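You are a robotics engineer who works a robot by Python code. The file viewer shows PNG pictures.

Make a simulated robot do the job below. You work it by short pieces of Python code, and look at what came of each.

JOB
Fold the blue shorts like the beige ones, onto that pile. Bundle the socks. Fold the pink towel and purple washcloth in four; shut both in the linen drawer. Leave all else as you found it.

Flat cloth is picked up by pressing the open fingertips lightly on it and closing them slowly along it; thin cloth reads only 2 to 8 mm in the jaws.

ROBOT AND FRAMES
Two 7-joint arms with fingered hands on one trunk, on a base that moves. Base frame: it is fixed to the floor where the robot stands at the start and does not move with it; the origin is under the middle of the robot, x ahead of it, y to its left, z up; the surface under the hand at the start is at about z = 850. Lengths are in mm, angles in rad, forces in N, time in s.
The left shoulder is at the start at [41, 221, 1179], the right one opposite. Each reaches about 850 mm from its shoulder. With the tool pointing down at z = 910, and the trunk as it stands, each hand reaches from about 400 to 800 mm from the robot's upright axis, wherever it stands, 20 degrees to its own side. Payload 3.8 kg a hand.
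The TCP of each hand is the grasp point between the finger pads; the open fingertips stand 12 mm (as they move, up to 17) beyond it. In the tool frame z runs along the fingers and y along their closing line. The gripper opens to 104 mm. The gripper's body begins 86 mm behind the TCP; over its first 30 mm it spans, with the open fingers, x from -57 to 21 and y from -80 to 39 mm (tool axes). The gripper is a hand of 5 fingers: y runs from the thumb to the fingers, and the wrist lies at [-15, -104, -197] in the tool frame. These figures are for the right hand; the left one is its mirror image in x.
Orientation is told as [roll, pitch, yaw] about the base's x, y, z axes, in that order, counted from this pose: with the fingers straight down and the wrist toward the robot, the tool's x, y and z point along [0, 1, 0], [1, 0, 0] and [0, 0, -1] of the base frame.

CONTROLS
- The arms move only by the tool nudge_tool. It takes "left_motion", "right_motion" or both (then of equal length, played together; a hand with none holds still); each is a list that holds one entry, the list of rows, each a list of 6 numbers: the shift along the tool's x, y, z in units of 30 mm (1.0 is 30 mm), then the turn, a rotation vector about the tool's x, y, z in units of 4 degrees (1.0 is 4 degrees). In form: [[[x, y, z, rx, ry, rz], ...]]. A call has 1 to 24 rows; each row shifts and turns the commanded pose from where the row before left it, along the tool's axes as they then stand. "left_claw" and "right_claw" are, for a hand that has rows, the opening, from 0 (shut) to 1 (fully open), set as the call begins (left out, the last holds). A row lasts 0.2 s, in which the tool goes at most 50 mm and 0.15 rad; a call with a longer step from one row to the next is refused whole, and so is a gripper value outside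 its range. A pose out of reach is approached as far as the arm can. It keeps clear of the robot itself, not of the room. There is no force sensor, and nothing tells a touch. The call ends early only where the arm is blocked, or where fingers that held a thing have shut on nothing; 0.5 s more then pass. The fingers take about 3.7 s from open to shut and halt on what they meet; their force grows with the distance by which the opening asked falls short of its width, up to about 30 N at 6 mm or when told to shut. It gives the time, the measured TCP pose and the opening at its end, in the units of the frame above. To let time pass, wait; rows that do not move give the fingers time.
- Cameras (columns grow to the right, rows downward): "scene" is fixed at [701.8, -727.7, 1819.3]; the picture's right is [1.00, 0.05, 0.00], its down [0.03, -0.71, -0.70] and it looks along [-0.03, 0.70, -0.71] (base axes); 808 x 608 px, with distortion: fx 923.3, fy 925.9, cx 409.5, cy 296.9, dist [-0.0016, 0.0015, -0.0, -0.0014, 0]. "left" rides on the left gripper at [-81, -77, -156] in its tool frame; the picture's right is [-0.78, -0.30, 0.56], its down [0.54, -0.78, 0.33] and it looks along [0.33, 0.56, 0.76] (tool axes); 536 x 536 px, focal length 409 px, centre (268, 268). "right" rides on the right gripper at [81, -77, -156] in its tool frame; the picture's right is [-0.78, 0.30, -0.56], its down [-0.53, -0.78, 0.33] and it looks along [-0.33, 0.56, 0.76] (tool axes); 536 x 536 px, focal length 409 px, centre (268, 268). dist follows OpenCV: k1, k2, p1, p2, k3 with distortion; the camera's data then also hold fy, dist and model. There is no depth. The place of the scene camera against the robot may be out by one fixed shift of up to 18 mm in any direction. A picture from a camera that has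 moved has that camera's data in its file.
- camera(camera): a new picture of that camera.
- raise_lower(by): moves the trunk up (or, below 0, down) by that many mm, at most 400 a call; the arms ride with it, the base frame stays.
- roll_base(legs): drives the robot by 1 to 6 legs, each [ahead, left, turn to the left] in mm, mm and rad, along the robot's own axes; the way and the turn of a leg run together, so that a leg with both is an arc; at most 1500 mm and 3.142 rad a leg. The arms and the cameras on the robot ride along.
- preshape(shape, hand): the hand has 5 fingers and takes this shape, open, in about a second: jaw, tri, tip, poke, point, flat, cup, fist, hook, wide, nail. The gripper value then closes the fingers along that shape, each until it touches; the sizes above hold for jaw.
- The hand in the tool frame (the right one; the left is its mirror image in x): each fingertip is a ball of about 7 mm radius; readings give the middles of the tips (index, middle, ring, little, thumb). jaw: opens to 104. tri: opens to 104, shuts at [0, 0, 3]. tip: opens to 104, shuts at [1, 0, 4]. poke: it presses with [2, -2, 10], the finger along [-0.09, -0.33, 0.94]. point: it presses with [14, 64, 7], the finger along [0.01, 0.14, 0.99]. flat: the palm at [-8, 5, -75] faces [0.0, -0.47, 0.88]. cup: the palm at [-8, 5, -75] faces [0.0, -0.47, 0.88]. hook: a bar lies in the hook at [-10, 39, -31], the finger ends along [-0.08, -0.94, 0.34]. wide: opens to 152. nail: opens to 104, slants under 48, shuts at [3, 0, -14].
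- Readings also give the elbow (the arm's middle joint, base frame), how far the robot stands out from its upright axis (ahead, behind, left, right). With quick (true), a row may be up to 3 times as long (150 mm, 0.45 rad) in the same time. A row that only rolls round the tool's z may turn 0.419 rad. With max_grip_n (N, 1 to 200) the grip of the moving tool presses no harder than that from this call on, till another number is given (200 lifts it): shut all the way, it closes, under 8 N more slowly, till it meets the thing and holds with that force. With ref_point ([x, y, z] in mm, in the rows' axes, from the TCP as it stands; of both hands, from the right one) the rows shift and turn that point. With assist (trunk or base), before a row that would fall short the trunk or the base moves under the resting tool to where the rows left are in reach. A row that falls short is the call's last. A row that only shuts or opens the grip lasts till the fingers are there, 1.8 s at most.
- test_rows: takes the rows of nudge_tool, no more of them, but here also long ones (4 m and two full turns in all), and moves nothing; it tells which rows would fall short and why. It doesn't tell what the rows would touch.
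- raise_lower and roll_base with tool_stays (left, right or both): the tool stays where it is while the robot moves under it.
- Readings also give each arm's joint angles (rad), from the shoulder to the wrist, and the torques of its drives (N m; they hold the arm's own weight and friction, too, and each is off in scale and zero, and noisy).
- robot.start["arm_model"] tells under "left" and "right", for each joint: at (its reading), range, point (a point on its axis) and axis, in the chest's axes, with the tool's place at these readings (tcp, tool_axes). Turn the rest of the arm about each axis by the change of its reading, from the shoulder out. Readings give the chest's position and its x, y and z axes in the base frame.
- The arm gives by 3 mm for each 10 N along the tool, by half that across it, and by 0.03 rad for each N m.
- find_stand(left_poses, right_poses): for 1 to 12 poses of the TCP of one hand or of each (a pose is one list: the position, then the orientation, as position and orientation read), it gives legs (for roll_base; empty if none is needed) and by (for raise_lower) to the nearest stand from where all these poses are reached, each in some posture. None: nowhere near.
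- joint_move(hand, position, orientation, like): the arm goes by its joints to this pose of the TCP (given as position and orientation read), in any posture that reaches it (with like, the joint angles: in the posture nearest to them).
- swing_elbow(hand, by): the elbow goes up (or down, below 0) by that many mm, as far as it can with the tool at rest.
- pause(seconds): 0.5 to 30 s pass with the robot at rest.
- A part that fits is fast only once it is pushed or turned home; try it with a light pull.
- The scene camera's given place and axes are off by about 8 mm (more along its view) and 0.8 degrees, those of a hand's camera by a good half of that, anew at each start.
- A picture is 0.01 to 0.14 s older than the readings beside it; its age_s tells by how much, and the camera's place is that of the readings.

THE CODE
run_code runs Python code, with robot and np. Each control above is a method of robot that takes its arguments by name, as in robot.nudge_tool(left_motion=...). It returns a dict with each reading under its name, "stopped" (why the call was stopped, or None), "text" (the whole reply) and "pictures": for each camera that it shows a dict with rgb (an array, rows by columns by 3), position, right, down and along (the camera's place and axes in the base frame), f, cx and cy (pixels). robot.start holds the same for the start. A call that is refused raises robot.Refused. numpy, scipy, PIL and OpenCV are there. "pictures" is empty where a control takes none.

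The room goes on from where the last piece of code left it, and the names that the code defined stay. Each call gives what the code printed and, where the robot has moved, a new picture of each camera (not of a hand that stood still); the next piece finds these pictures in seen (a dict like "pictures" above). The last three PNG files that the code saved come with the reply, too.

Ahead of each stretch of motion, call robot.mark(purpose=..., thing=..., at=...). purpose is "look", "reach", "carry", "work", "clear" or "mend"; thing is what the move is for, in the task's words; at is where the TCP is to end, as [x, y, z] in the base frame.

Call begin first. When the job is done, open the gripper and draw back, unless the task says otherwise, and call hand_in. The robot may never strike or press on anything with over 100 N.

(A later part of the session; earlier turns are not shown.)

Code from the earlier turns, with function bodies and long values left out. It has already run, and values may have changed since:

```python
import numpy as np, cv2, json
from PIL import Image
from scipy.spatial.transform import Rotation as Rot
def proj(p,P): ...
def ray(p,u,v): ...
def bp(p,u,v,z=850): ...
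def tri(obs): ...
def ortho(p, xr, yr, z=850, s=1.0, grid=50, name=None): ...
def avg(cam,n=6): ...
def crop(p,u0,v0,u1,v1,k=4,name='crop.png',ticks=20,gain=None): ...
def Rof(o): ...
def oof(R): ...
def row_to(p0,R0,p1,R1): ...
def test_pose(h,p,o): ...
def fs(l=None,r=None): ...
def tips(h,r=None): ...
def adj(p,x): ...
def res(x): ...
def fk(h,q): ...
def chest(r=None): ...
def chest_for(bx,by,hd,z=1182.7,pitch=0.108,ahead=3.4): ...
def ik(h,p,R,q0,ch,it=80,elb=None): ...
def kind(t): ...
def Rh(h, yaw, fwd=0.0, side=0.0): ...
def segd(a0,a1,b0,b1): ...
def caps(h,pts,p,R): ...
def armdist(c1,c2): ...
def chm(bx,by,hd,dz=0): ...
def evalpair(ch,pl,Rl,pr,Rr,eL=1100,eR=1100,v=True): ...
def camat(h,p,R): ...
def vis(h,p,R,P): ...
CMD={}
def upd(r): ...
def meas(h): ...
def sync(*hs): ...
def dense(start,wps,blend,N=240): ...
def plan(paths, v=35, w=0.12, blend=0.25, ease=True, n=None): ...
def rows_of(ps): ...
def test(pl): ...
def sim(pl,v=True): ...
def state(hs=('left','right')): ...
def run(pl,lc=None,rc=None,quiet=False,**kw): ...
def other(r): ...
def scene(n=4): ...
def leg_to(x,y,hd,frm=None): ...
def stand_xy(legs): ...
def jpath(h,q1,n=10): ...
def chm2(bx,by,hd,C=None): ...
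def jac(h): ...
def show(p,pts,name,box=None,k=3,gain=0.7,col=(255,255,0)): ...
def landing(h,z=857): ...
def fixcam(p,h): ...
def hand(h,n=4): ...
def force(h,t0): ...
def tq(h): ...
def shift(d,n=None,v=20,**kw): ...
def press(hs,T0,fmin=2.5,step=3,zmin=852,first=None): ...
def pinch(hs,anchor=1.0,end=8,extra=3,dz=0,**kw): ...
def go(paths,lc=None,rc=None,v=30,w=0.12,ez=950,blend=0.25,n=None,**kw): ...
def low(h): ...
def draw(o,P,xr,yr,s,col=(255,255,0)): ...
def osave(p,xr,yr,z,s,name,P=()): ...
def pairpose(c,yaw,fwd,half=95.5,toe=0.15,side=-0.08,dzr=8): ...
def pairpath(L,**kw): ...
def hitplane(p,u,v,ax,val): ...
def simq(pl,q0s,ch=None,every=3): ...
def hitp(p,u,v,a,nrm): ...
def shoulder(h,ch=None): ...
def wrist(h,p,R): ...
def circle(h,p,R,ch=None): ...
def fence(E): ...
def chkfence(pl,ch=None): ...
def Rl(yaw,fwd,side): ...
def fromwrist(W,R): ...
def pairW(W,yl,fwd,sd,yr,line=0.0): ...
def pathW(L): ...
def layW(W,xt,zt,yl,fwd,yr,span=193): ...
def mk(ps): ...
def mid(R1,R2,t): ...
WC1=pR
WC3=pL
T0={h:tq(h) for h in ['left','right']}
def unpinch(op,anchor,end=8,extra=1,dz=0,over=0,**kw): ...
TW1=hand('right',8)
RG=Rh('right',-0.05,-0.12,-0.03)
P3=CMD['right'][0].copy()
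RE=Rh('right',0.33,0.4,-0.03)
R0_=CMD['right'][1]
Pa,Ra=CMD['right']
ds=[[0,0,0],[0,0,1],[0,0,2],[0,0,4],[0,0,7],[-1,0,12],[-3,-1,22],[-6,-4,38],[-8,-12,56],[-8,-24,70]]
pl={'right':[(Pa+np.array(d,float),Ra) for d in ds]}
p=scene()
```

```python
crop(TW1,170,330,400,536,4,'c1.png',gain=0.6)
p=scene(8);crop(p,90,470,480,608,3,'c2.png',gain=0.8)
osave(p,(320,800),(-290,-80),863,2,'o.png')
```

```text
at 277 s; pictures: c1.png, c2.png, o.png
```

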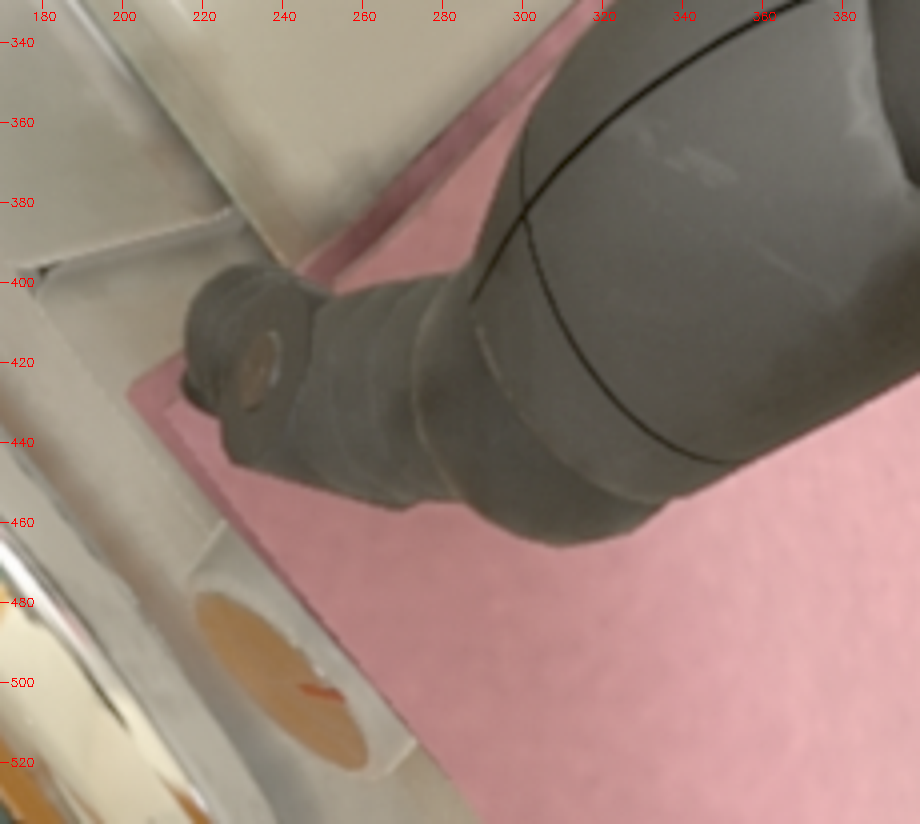

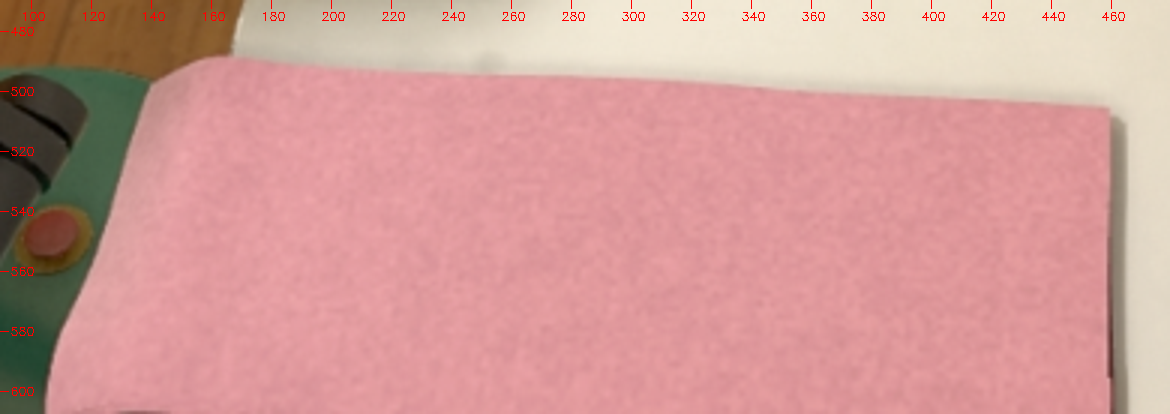

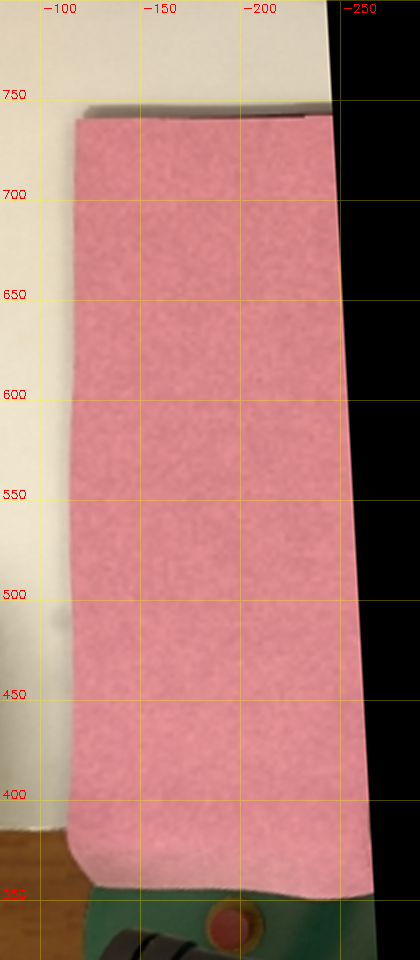

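```python
print(tri([(TW1,210,432),(p,139,498)]),TW1['position'])
for y in [-110,-115,-120,-125]: print(y,hitplane(TW1,210,432,1,y),hitplane(TW1,201,428,1,y),hitplane(p,139,498,1,y))
for x in [345,350,355,360,365]: print(x,hitplane(TW1,210,432,0,x),hitplane(TW1,288,534,0,x))
print(tri([(WC3,447,196),(p,459,505)]))
```

```text
(array([ 349.9, -114.9,  842.9]), array([1.5, 1.5])) [ 268.061  -45.164 1075.796]
-110 [ 346. -110.  856.] [ 350. -110.  837.] [ 345. -110.  833.]
-115 [ 352. -115.  839.] [ 357. -115.  819.] [ 348. -115.  841.]
-120 [ 358. -120.  823.] [ 363. -120.  801.] [ 351. -120.  850.]
-125 [ 364. -125.  806.] [ 369. -125.  782.] [ 354. -125.  858.]
345 [ 345. -109.  860.] [ 345. -180.  859.]
350 [ 350. -113.  846.] [ 350. -189.  845.]
355 [ 355. -117.  832.] [ 355. -198.  831.]
360 [ 360. -121.  818.] [ 360. -206.  817.]
365 [ 365. -126.  804.] [ 365. -215.  803.]
(array([ 740.2, -117. ,  862.8]), array([0., 0.]))
at 277 s; pictures: none, as the robot has not moved
```

```python
robot.mark(purpose='reach',thing='pink towel',at=[541,-184,872])
RT=Rh('right',0.0,0.0,-0.03);R0_=CMD['right'][1]
go({'right':[(np.array([450,-130,960.]),mid(R0_,RT,0.55)),(np.array([520,-178,940.]),RT),(np.array([541,-184,905.]),RT)]},rc=88,v=24,w=0.08)
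pR=hand('right',8);osave(pR,(400,780),(-300,-70),863,2.2,'oR.png',landing('right',863))
Image.fromarray(pR['rgb']).resize((1072,1072),Image.BICUBIC).save('c.png')
```

```text
right maxerr 0 min elbow z 1051 end q [ 1.38  0.72 -1.31  1.8   0.86 -1.22  0.91] elbow [ 197. -429. 1077.] ext 432
12 rows: every row is in reach
right [ 541.3 -183.8  904.9] d [ 0.3  0.2 -0.1] ang 0.003 gap 88.8 q [ 1.38  0.72 -1.31  1.81  0.86 -1.22  0.91] elb [ 197. -429. 1077.]
t 280.1 base [0.5, 11.8, -0.206] chest [13.6, 8.9, 1153.1] trunk [-226.0, 231.0]
at 280 s; pictures: scene, right, oR.png, c.png
```

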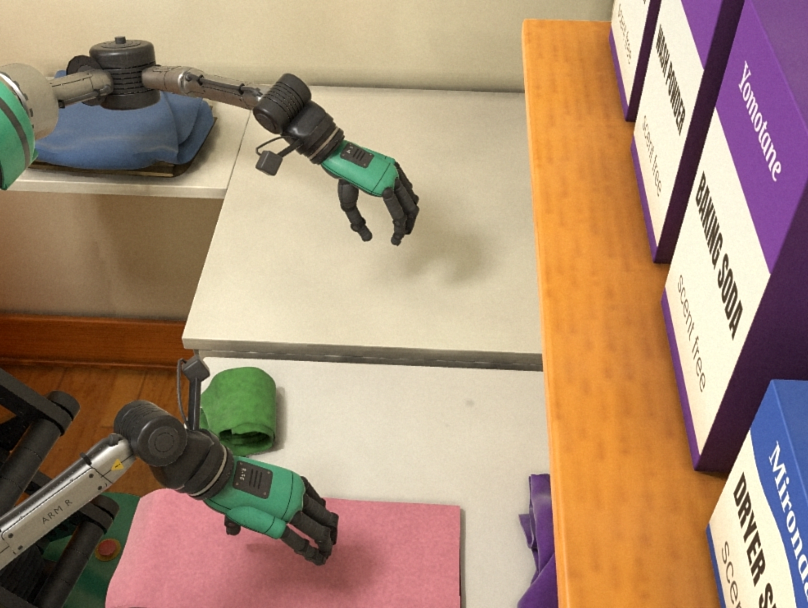

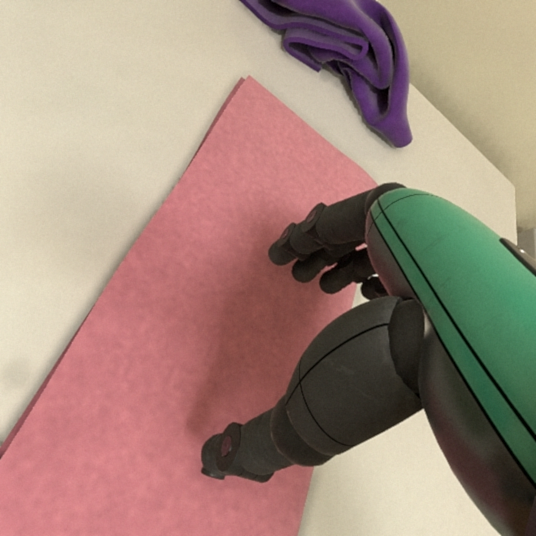

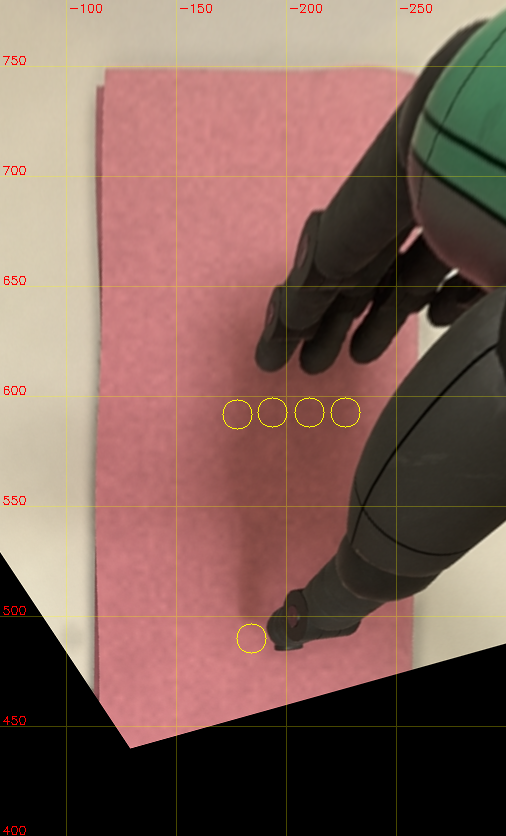

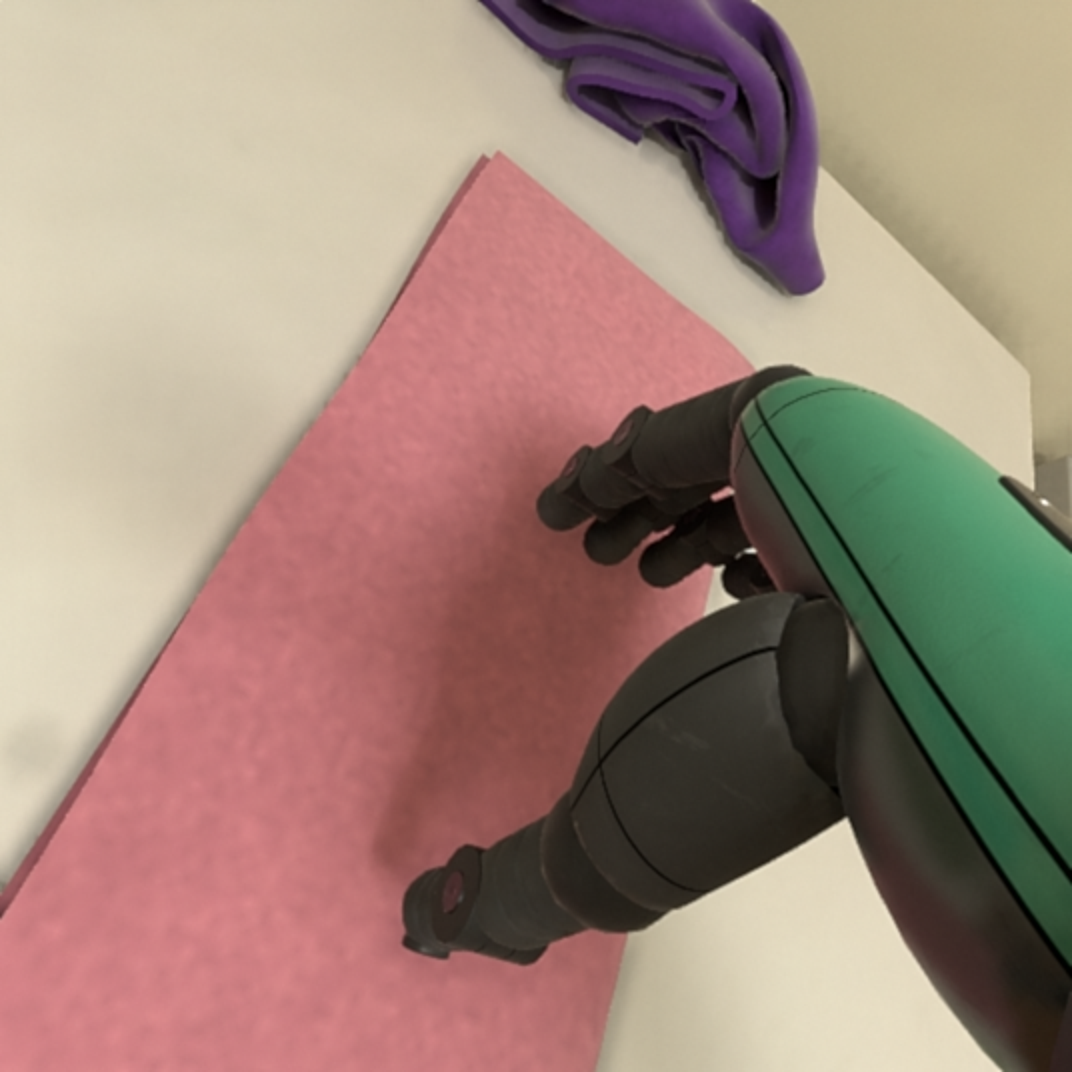

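```python
WC4=pR
shift({'right':[0,3,-17]},n=2,quiet=True)
T0['right']=tq('right')
press(['right'],T0,fmin=5,step=2.5,zmin=862,first=8)
pinch(['right'],anchor=0,end=12)
print(tips('right').round(),force('right',T0['right']).round(1))
p=scene();crop(p,90,430,480,608,3,'c2.png',gain=0.8)
```

```text
right z 880.0 F [-3.5 -1.3  1.9] dz -0.2 [3.5 3.5 2.7]
right z 877.5 F [-2.1 -1.   1.2] dz -0.3 [3.5 3.5 2.7]
right z 875.0 F [-0.6  0.1  0.8] dz 0.2 [3.5 3.5 2.7]
right z 872.5 F [-1.4 -0.6  2.7] dz 1.0 [3.5 3.5 2.7]
right z 870.0 F [-0.8 -0.7  4.4] dz 2.1 [3.5 3.5 2.7]
right z 867.5 F [-2.4 -1.6  7.3] dz 3.8 [2.6 3.5 2.7]
right [ 542.1 -179.8  873.3] d [1.1 1.2 5.8] ang 0.006 gap 2.4 q [ 1.32  0.7  -1.33  1.78  0.79 -1.17  0.93] elb [ 196. -424. 1063.]
t 291.7 base [0.5, 11.8, -0.206] chest [12.6, 9.5, 1153.1] trunk [-226.0, 231.0]
[[ 551. -175.  869.]
 [ 547. -192.  868.]
 [ 544. -207.  872.]
 [ 545. -222.  885.]
 [ 523. -179.  869.]] [-1.7 -0.5 10.2]
at 292 s; pictures: scene, right, c2.png
```

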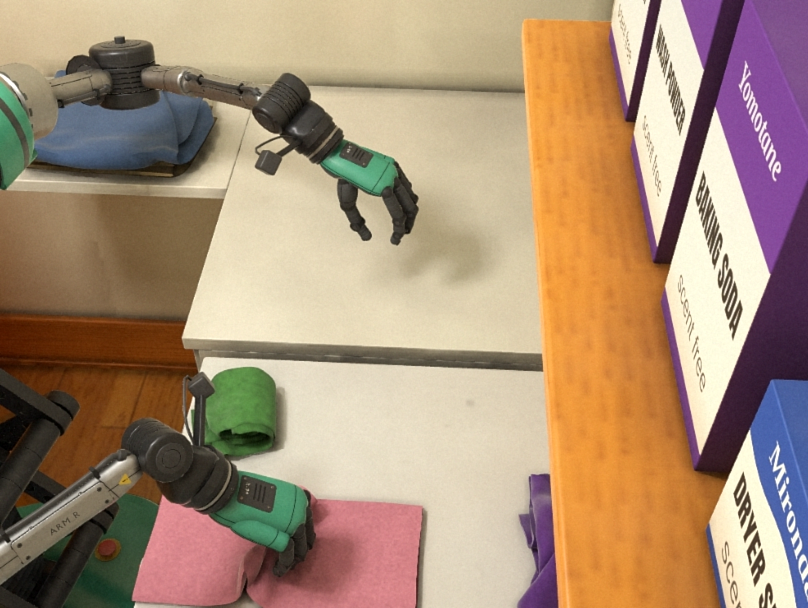

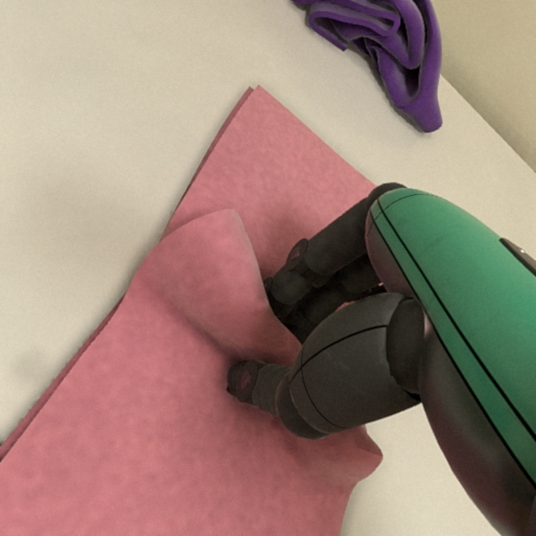

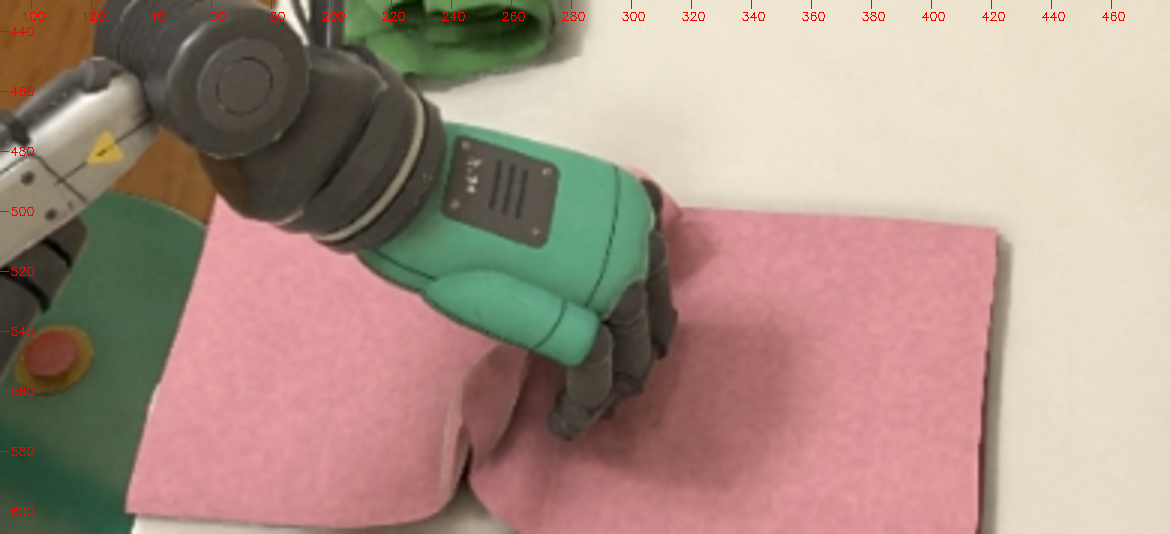

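```python
robot.mark(purpose='work',thing='pink towel, fold in four',at=[690,-181,1065])
RT2=Rh('right',0.0,0.15,-0.03)
go({'right':[(np.array([545,-181,910.]),RT),(np.array([590,-181,1000.]),mid(RT,RT2,0.5)),(np.array([690,-181,1065.]),RT2)]},v=24)
p=scene();crop(p,250,200,560,608,2,'c2.png',gain=0.8)
```

```text
right maxerr 0 min elbow z 1061 end q [ 1.68  0.32 -1.19  1.1   0.98 -1.18  0.56] elbow [ 273. -338. 1149.] ext 559
13 rows: every row is in reach
right [ 691.1 -181.2 1065.4] d [ 1.1 -0.2  0.4] ang 0.003 gap 0.1 q [ 1.68  0.32 -1.19  1.11  0.99 -1.18  0.57] elb [ 274. -339. 1149.]
t 294.9 base [0.5, 11.8, -0.206] chest [13.7, 8.8, 1152.5] trunk [-226.0, 231.0]
at 295 s; pictures: scene, right, c2.png
```

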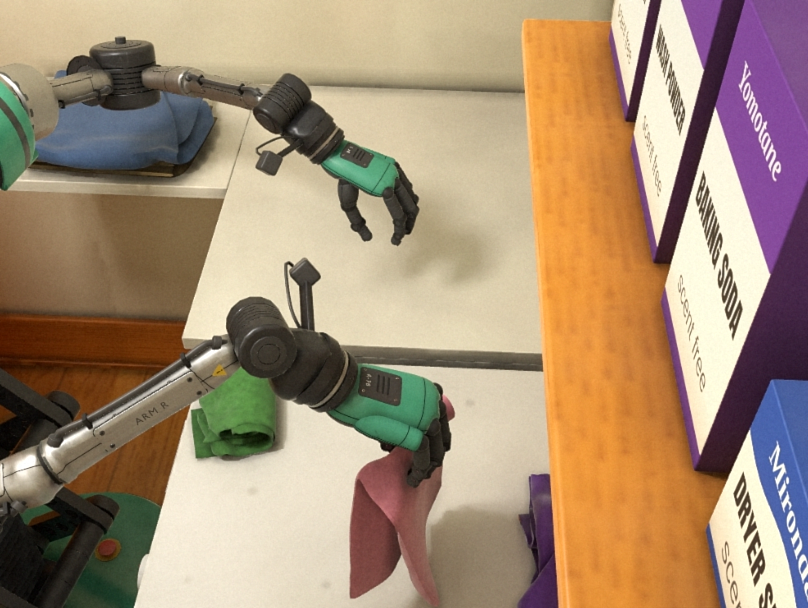

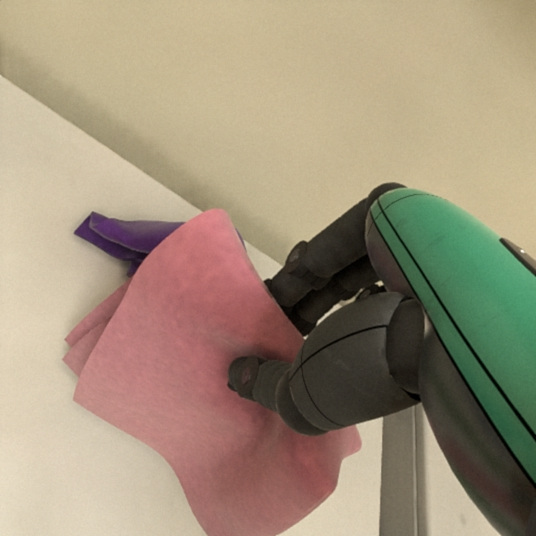

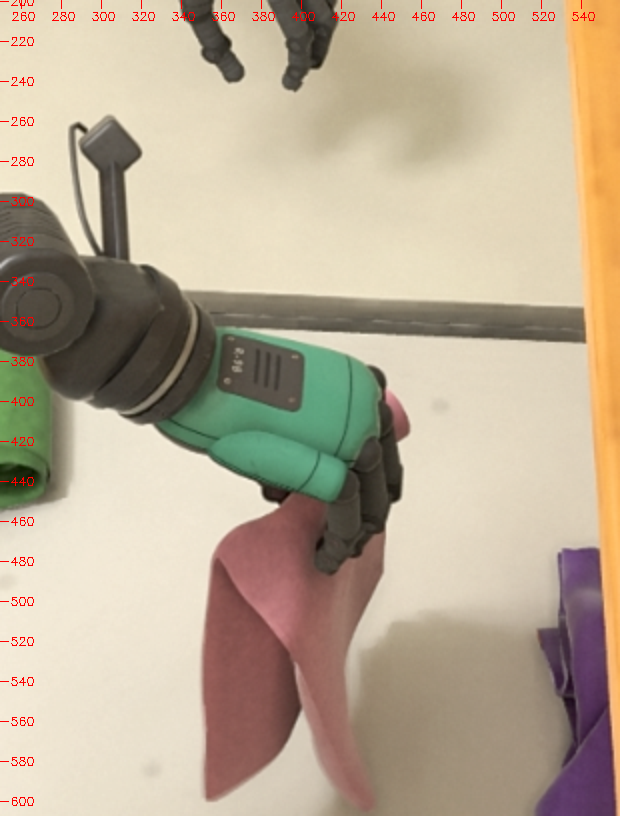

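```python
def RTf(f,y=0.0): return Rh('right',y,f,-0.03)
go({'right':[(np.array([722,-178,1050.]),RTf(0.3)),(np.array([700,-176,1020.]),RTf(0.4)),(np.array([640,-176,985.]),RTf(0.5)),(np.array([580,-176,945.]),RTf(0.6))]},v=20,w=0.08)
p=scene();crop(p,250,300,560,608,2,'c2.png',gain=0.8)
```

```text
right maxerr 0 min elbow z 1043 end q [ 1.19  0.8  -1.29  1.99  0.07 -0.96  1.29] elbow [ 163. -442. 1043.] ext 388
13 rows: every row is in reach
right [ 580.8 -176.   945.4] d [0.8 0.  0.4] ang 0.004 gap 0.2 q [ 1.18  0.8  -1.28  1.99  0.07 -0.96  1.28] elb [ 162. -441. 1042.]
t 299.6 base [0.5, 11.8, -0.206] chest [13.5, 8.9, 1153.0] trunk [-226.0, 231.0]
at 300 s; pictures: scene, right, c2.png
```

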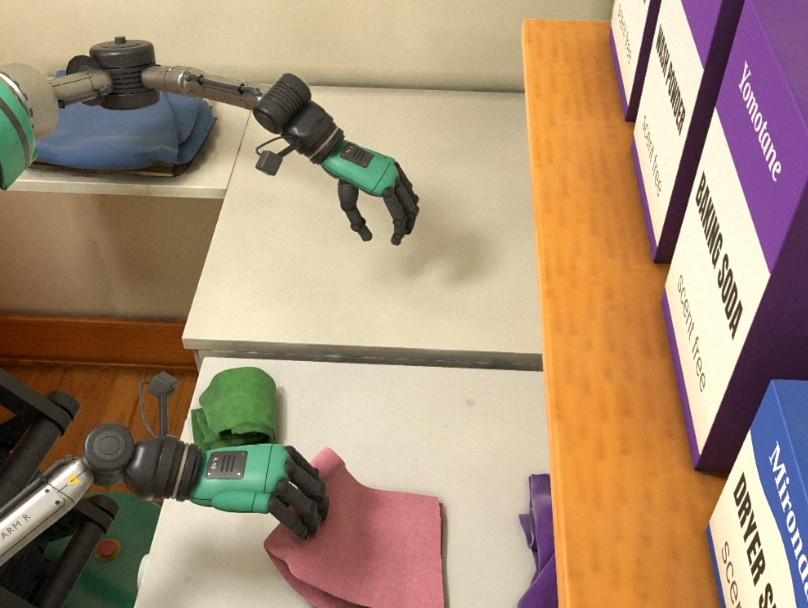

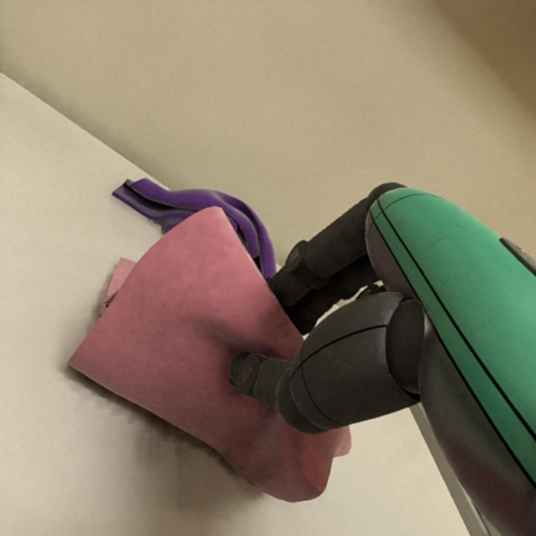

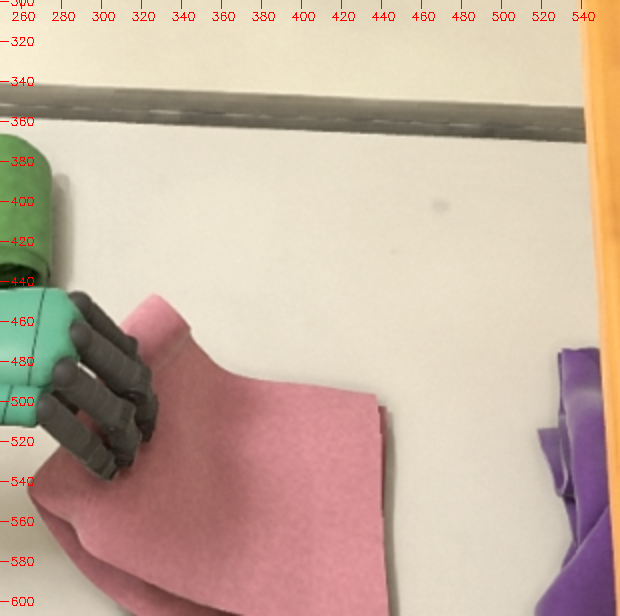

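```python
go({'right':[(np.array([552,-176,918.]),RTf(0.68)),(np.array([532,-176,898.]),RTf(0.72))]},v=16,w=0.08)
print(tips('right').round())
robot.mark(purpose='clear',thing='pink towel',at=[470,-176,980])
Pa,Ra=CMD['right']
ds=[[0,0,0],[0,0,1],[0,0,2],[0,0,3],[-1,0,5],[-2,0,7],[-5,0,10],[-10,0,15],[-18,0,24],[-28,0,38],[-38,0,55],[-46,0,72],[-50,0,82]]
pl={'right':[(Pa+np.array(d,float),Ra) for d in ds]}
sim(pl)
if test(pl): run(pl,rc=55)
p=scene();crop(p,200,400,560,608,3,'c2.png',gain=0.8)
```

```text
right maxerr 0 min elbow z 1012 end q [ 0.96  0.89 -1.31  2.11 -0.36 -0.94  1.52] elbow [ 118. -451. 1012.] ext 360
6 rows: every row is in reach
right [ 532.4 -176.5  897.4] d [ 0.4 -0.5 -0.6] ang 0.002 gap 0.2 q [ 0.96  0.89 -1.32  2.1  -0.36 -0.94  1.53] elb [ 118. -452. 1014.]
t 301.4 base [0.5, 11.8, -0.206] chest [13.4, 9.1, 1153.7] trunk [-226.0, 231.0]
[[ 542. -171.  899.]
 [ 541. -187.  895.]
 [ 534. -204.  898.]
 [ 527. -219.  907.]
 [ 524. -175.  884.]]
right maxerr 0 min elbow z 1014 end q [ 1.06  1.04 -1.25  2.4  -0.14 -1.1   1.42] elbow [ 100. -476. 1050.] ext 282
12 rows: every row is in reach
right [ 482.3 -175.7  979.7] d [ 0.3  0.3 -0.3] ang 0.002 gap 55.0 q [ 1.06  1.04 -1.25  2.4  -0.14 -1.1   1.41] elb [ 100. -477. 1050.]
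t 304.2 base [0.5, 11.8, -0.206] chest [13.5, 9.1, 1153.2] trunk [-226.0, 231.0]
at 304 s; pictures: scene, right, c2.png
```

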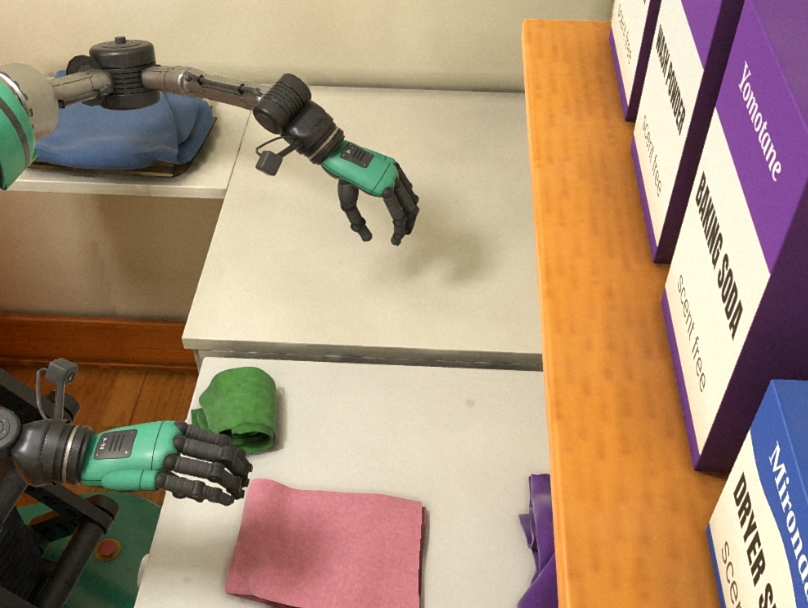

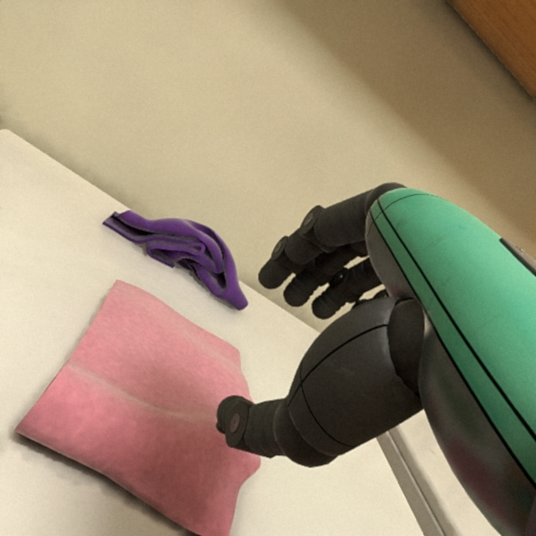

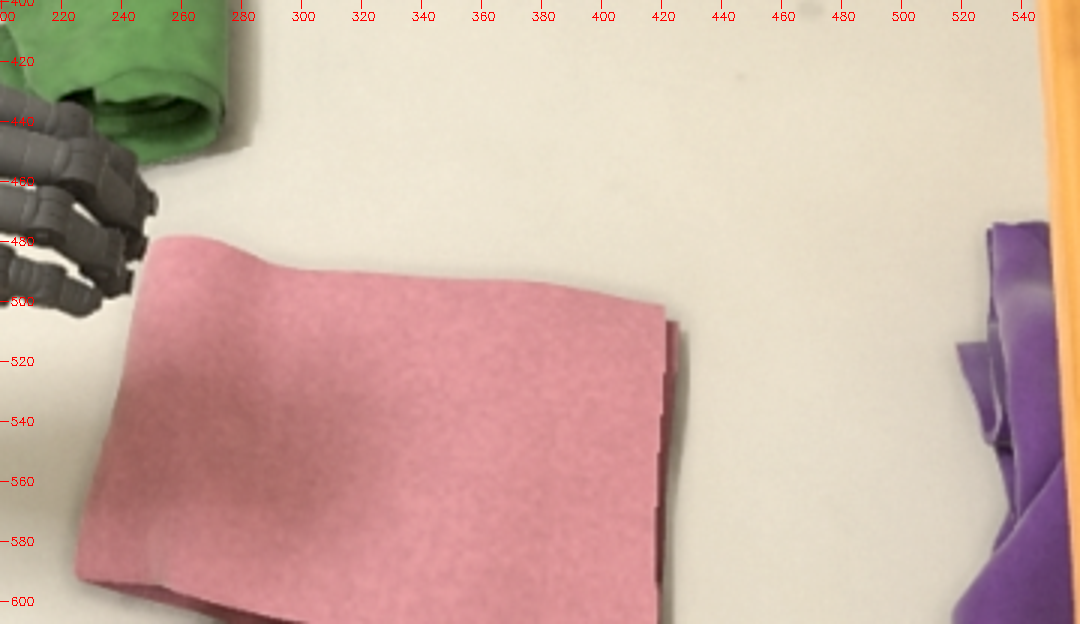

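```python
pR=hand('right',8);WC5=pR
print('shelf underside at wall',hitplane(pR,447,2,0,1000),hitplane(pR,534,97,0,1000))
p=scene(8)
crop(p,490,455,570,608,6,'c1.png',gain=0.6);crop(WC1,260,30,420,200,6,'c2.png',gain=0.55);crop(WC4,230,0,430,160,5,'c3.png',gain=0.55)
print('B',tri([(WC3,332.5,215.5),(p,529,478)]))
print('B far side',tri([(WC3,310,201),(WC1,297,52)]))
ch=chest();C35=(Rot.from_euler('z',0.206).apply(ch[0]-[0.5,11.8,0]),Rot.from_euler('z',0.206).as_matrix()@ch[1]);print(C35)
for hd in [0.3,0.4]:
    c=chm2(12,25,hd,C35);print(hd)
    evalpair(c,np.array([420,550,965.]),Rh('left',0.3,0.2),np.array([843,-78,865.]),Rh('right',0.15,0.05),1080,1080)
```

```text
shelf underside at wall [1000. -298. 1387.] [1000. -520. 1389.]
B (array([827.2, -66.7, 851.7]), array([0.5, 0.5]))
B far side (array([853.5, -69.5, 866.2]), array([5.2, 5.2]))
(array([  13.277,    0.016, 1153.2  ]), array([[ 0.99 , -0.003,  0.14 ],
       [ 0.003,  1.   ,  0.001],
       [-0.14 , -0.   ,  0.99 ]]))
0.3
  L err 0 0.00 ext 393 [ 0.38  1.32 -0.14  1.97  1.01 -1.    0.5 ] [ -44.  534. 1080.] 
  R err 0 0.00 ext 614 [ 1.44  0.46 -1.14  0.53  1.02 -0.83  0.25] [ 415. -191. 1086.] gap 338
0.4
  L err 0 0.00 ext 411 [ 0.9   1.23 -0.66  1.89  1.   -1.    0.5 ] [ -44.  534. 1080.] 
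  R err 0 0.00 ext 594 [ 1.38  0.72 -1.17  0.8   1.02 -0.87  0.39] [ 425. -225. 1081.] gap 338
at 304 s; pictures: c1.png, c2.png, c3.png
```

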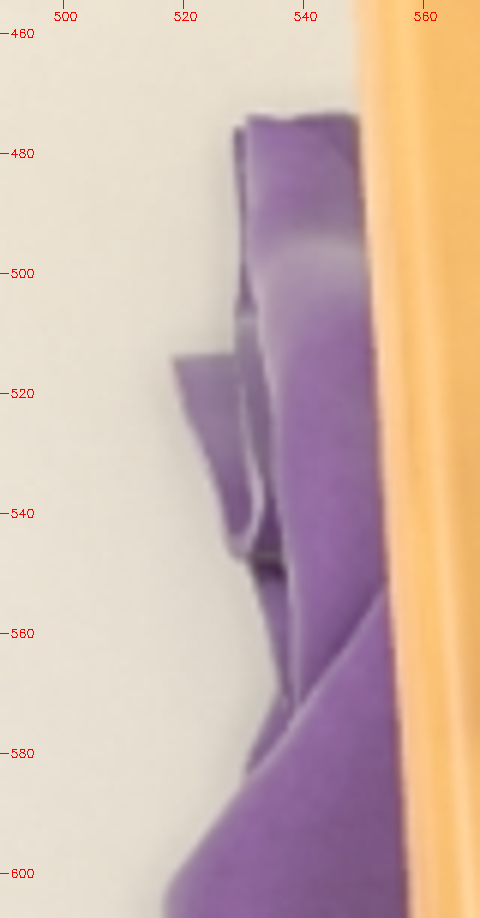

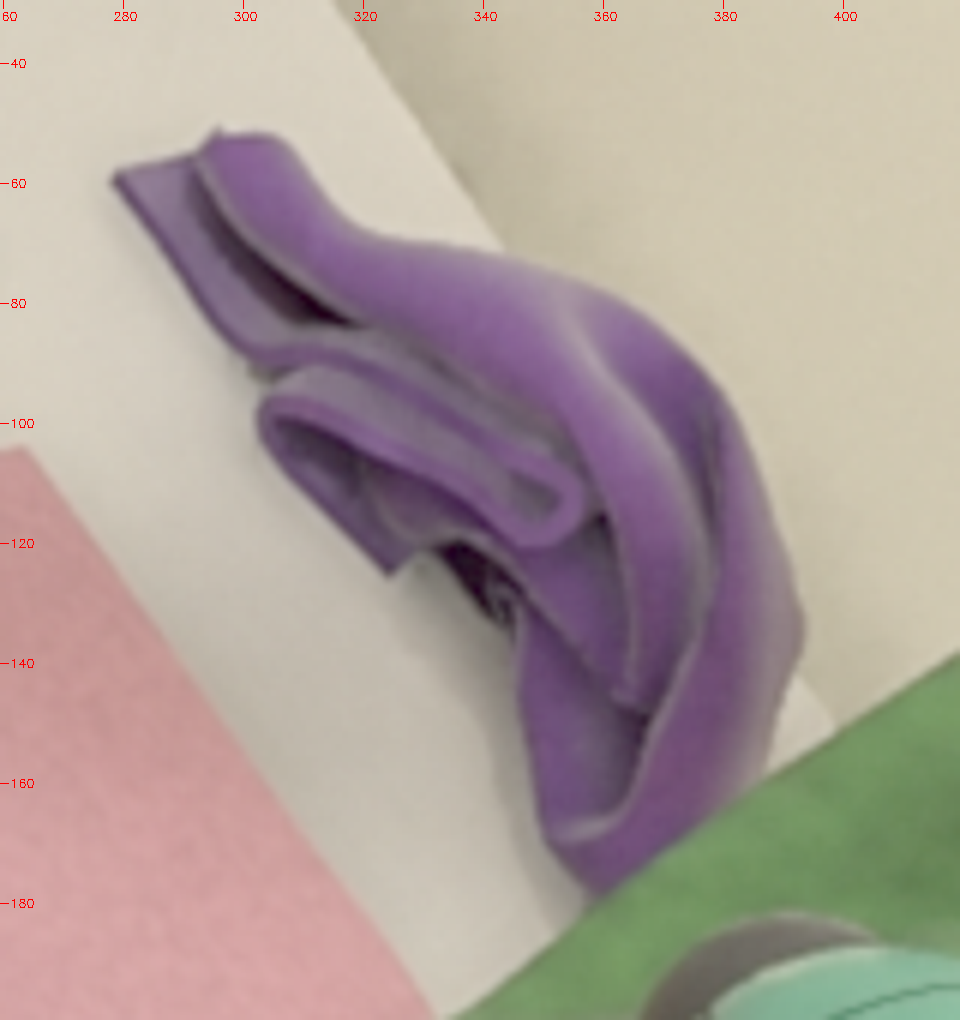

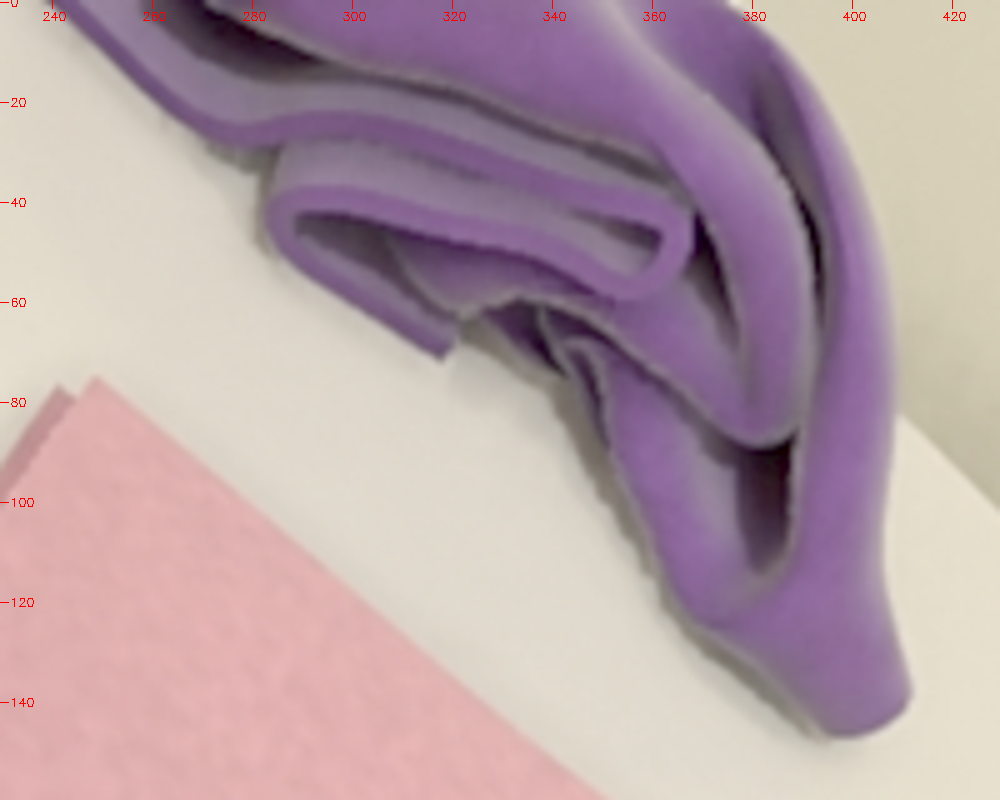

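```python
robot.mark(purpose='reach',thing='purple washcloth',at=[845,-76,868])
other(robot.roll_base(legs=[leg_to(10,22,0.42)]))
RW=Rh('right',0.25,0.06,-0.03);R0_=CMD['right'][1]
pl=plan({'right':[(np.array([680,40,985.]),mid(R0_,RW,0.5)),(np.array([815,-60,950.]),mid(R0_,RW,0.95)),(np.array([843,-76,910.]),RW)]},v=32,w=0.1)
r=simq(pl,{})
if test(pl): run(pl,rc=56)
pR=hand('right',8);osave(pR,(770,950),(-200,0),860,4,'oR.png',landing('right',860))
```

```text
left [385.9 570.2 966.4] d [0. 0. 0.] ang 0.000 gap 29.9 q [ 0.6   1.25 -0.33  1.92  1.02 -1.02  0.47] elb [ -75.  524. 1069.]
right [511.2 144.4 980.3] d [0. 0. 0.] ang 0.000 gap 55.0 q [ 1.06  1.04 -1.25  2.4  -0.14 -1.1   1.41] elb [ 372. -322. 1050.]
t 306.2 base [9.6, 21.9, 0.41] chest [21.3, 26.6, 1153.2] trunk [-226.0, 230.0]
right 0 [511. 144. 980.] e0 [ 1.06  1.04 -1.25  2.4  -0.14 -1.1   1.41] elb [ 371. -321. 1050.] ext 281
right 3 [572. 107. 982.] e0 [ 1.14  1.14 -1.19  2.29  0.16 -0.98  1.33] elb [ 366. -341. 1078.] ext 313
right 6 [651.  58. 984.] e0 [ 1.27  1.17 -1.17  2.04  0.54 -0.89  1.1 ] elb [ 368. -345. 1099.] ext 376
right 9 [726.   6. 973.] e0 [ 1.36  1.1  -1.19  1.71  0.86 -0.89  0.8 ] elb [ 382. -329. 1106.] ext 453
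right 12 [799. -48. 954.] e0 [ 1.45  0.94 -1.2   1.24  1.08 -0.95  0.47] elb [ 408. -286. 1108.] ext 540
right 15 [843. -76. 910.] e0 [ 1.46  0.75 -1.19  0.81  1.18 -0.89  0.23] elb [ 425. -235. 1101.] ext 593
15 rows: every row is in reach
right [843.4 -76.9 908.8] d [ 0.4 -0.9 -1.2] ang 0.006 gap 55.9 q [ 1.45  0.75 -1.16  0.81  1.16 -0.91  0.22] elb [ 426. -235. 1099.]
t 309.6 base [9.7, 21.9, 0.408] chest [22.1, 26.3, 1153.4] trunk [-226.0, 230.0]
at 310 s; pictures: scene, right, left, oR.png
```

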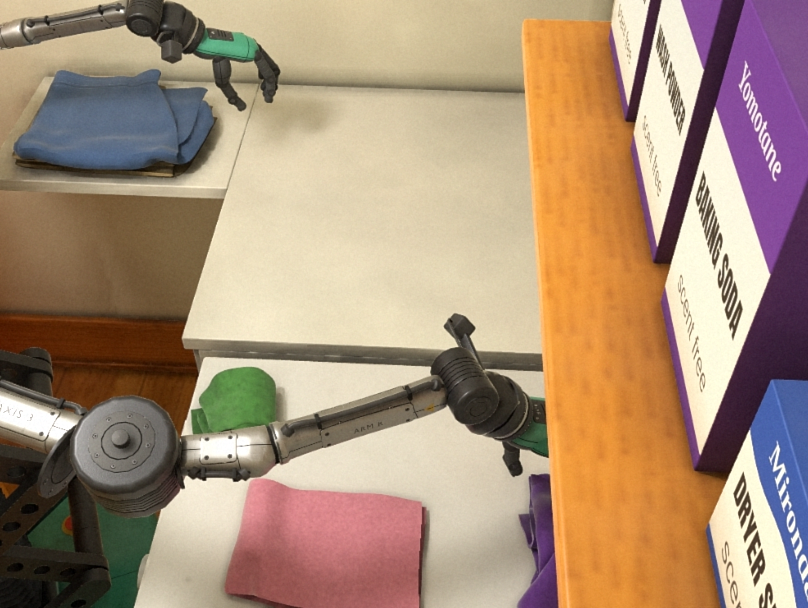

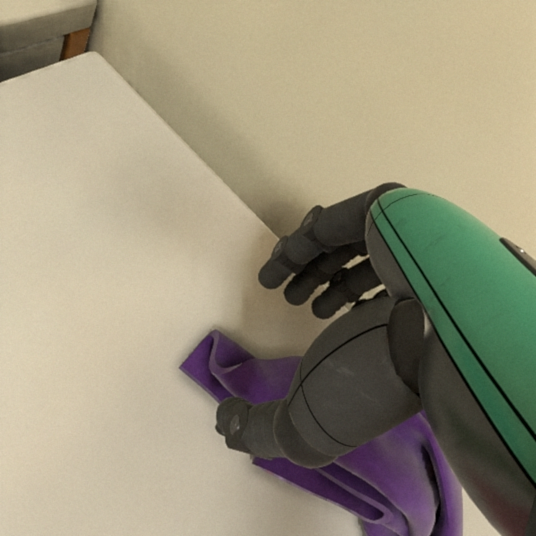

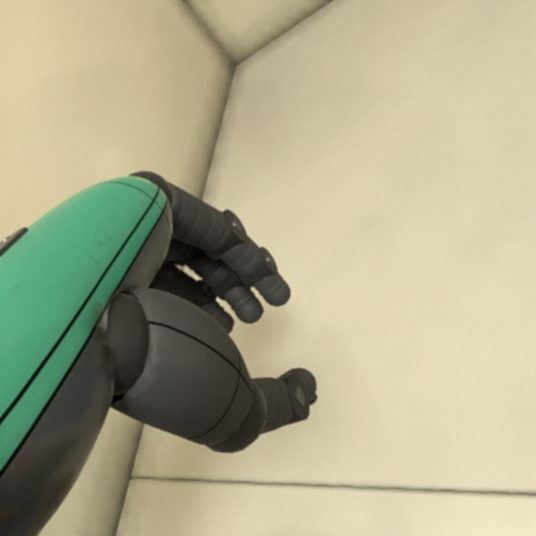

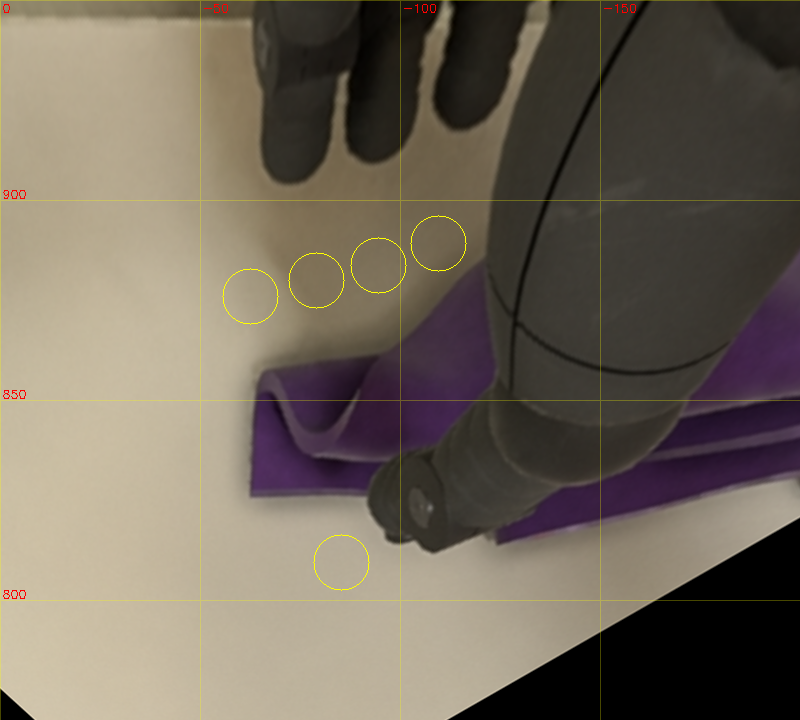

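```python
go({'right':[(np.array([844,-80,876.]),RW)]},v=14)
T0['right']=tq('right')
press(['right'],T0,fmin=2.0,step=2.5,zmin=858,first=5)
pinch(['right'],anchor=0,end=10)
print(tips('right').round())
```

```text
right maxerr 0 min elbow z 1086 end q [ 1.4   0.73 -1.16  0.77  1.17 -0.84  0.2 ] elbow [ 424. -231. 1086.] ext 597
4 rows: every row is in reach
right [844.5 -81.4 875.2] d [ 0.5 -1.4 -0.8] ang 0.005 gap 55.9 q [ 1.4   0.72 -1.15  0.76  1.17 -0.84  0.19] elb [ 425. -230. 1086.]
t 310.9 base [9.7, 21.9, 0.408] chest [22.0, 26.2, 1153.4] trunk [-226.0, 230.0]
right z 871.0 F [-0.4 -0.2  0. ] dz -0.6 [3.5 4.  3.3]
right z 868.5 F [-1.3 -0.4  0.3] dz -1.2 [3.5 4.  3.3]
right z 866.0 F [-1.7 -0.9  4. ] dz 1.1 [3.5 4.  3.3]
right [844.7 -79.5 868.2] d [0.7 0.5 2.2] ang 0.002 gap 0.0 q [ 1.38  0.71 -1.14  0.73  1.17 -0.82  0.18] elb [ 425. -226. 1083.]
t 318.1 base [9.7, 21.9, 0.408] chest [21.2, 26.2, 1153.5] trunk [-226.0, 230.0]
[[ 847.  -74.  864.]
 [ 850.  -89.  864.]
 [ 851. -106.  868.]
 [ 857. -121.  879.]
 [ 831.  -83.  864.]]
at 318 s; pictures: scene, right
```

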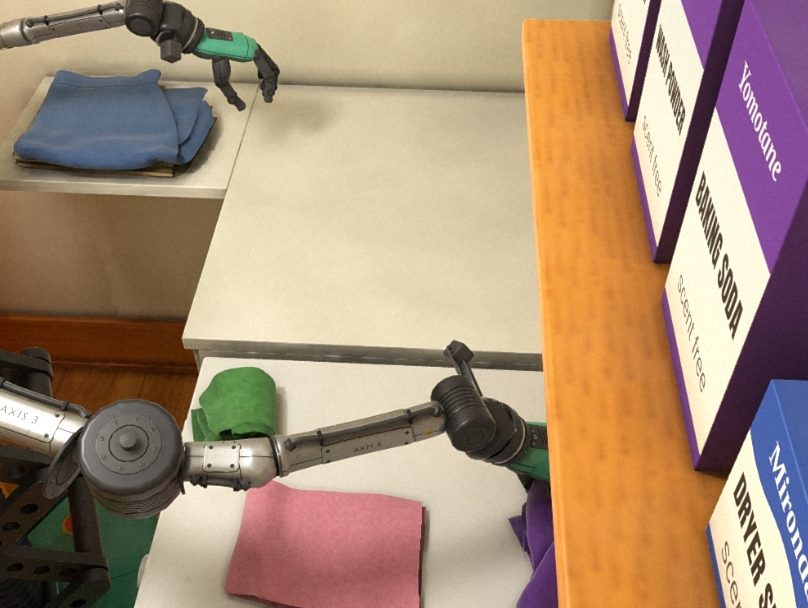

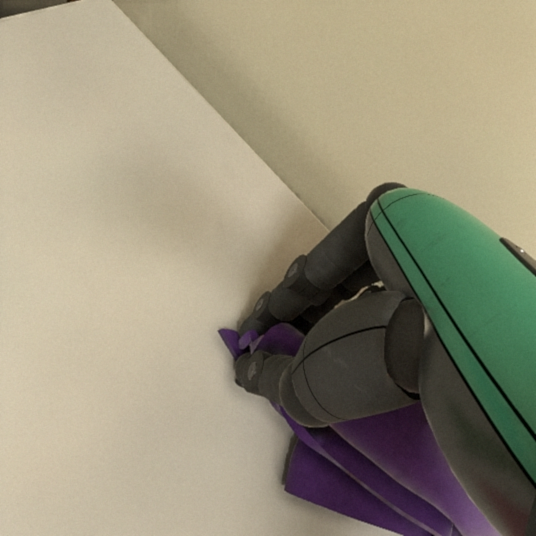

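```python
robot.mark(purpose='carry',thing='purple washcloth',at=[650,240,1285])
def RWf(y,f): return Rh('right',y,f,-0.03)
pl=plan({'right':[(np.array([838,-78,930.]),RWf(0.25,0.1)),(np.array([815,-40,1060.]),RWf(0.3,0.25)),(np.array([760,70,1200.]),RWf(0.5,0.5)),(np.array([650,240,1285.]),RWf(0.8,0.75))]},v=32,w=0.1)
r=simq(pl,{})
if test(pl): run(pl)
p=scene(6);crop(p,230,0,560,340,3,'c.png',gain=0.7)
```

```text
right 0 [844. -80. 866.] e0 [ 1.38  0.71 -1.15  0.74  1.17 -0.82  0.19] elb [ 423. -227. 1082.] ext 600
right 3 [837. -75. 936.] e0 [ 1.44  0.83 -1.14  0.96  1.12 -0.91  0.3 ] elb [ 419. -257. 1102.] ext 577
right 6 [ 821.  -50. 1025.] e0 [ 1.53  0.9  -1.12  1.18  1.06 -1.    0.4 ] elb [ 414. -276. 1125.] ext 549
right 9 [ 799.   -7. 1102.] e0 [ 1.61  0.91 -1.09  1.32  1.04 -1.03  0.46] elb [ 414. -278. 1141.] ext 526
right 12 [ 771.   48. 1172.] e0 [ 1.68  0.86 -1.06  1.41  1.01 -1.04  0.48] elb [ 419. -266. 1156.] ext 511
right 15 [ 732.  113. 1221.] e0 [ 1.72  0.79 -1.04  1.49  0.98 -1.01  0.53] elb [ 425. -247. 1165.] ext 497
right 18 [ 686.  185. 1257.] e0 [ 1.74  0.69 -1.03  1.54  0.94 -0.96  0.58] elb [ 432. -219. 1171.] ext 487
right 21 [ 650.  240. 1285.] e0 [ 1.77  0.59 -1.03  1.53  0.9  -0.91  0.61] elb [ 436. -189. 1179.] ext 489
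21 rows: every row is in reach
right [ 651.4  239.4 1284.4] d [ 1.4 -0.6 -0.6] ang 0.003 gap 0.0 q [ 1.78  0.6  -1.05  1.53  0.91 -0.91  0.61] elb [ 436. -191. 1181.]
t 322.8 base [9.7, 21.9, 0.408] chest [22.2, 26.3, 1152.7] trunk [-226.0, 230.0]
at 323 s; pictures: scene, right, c.png
```

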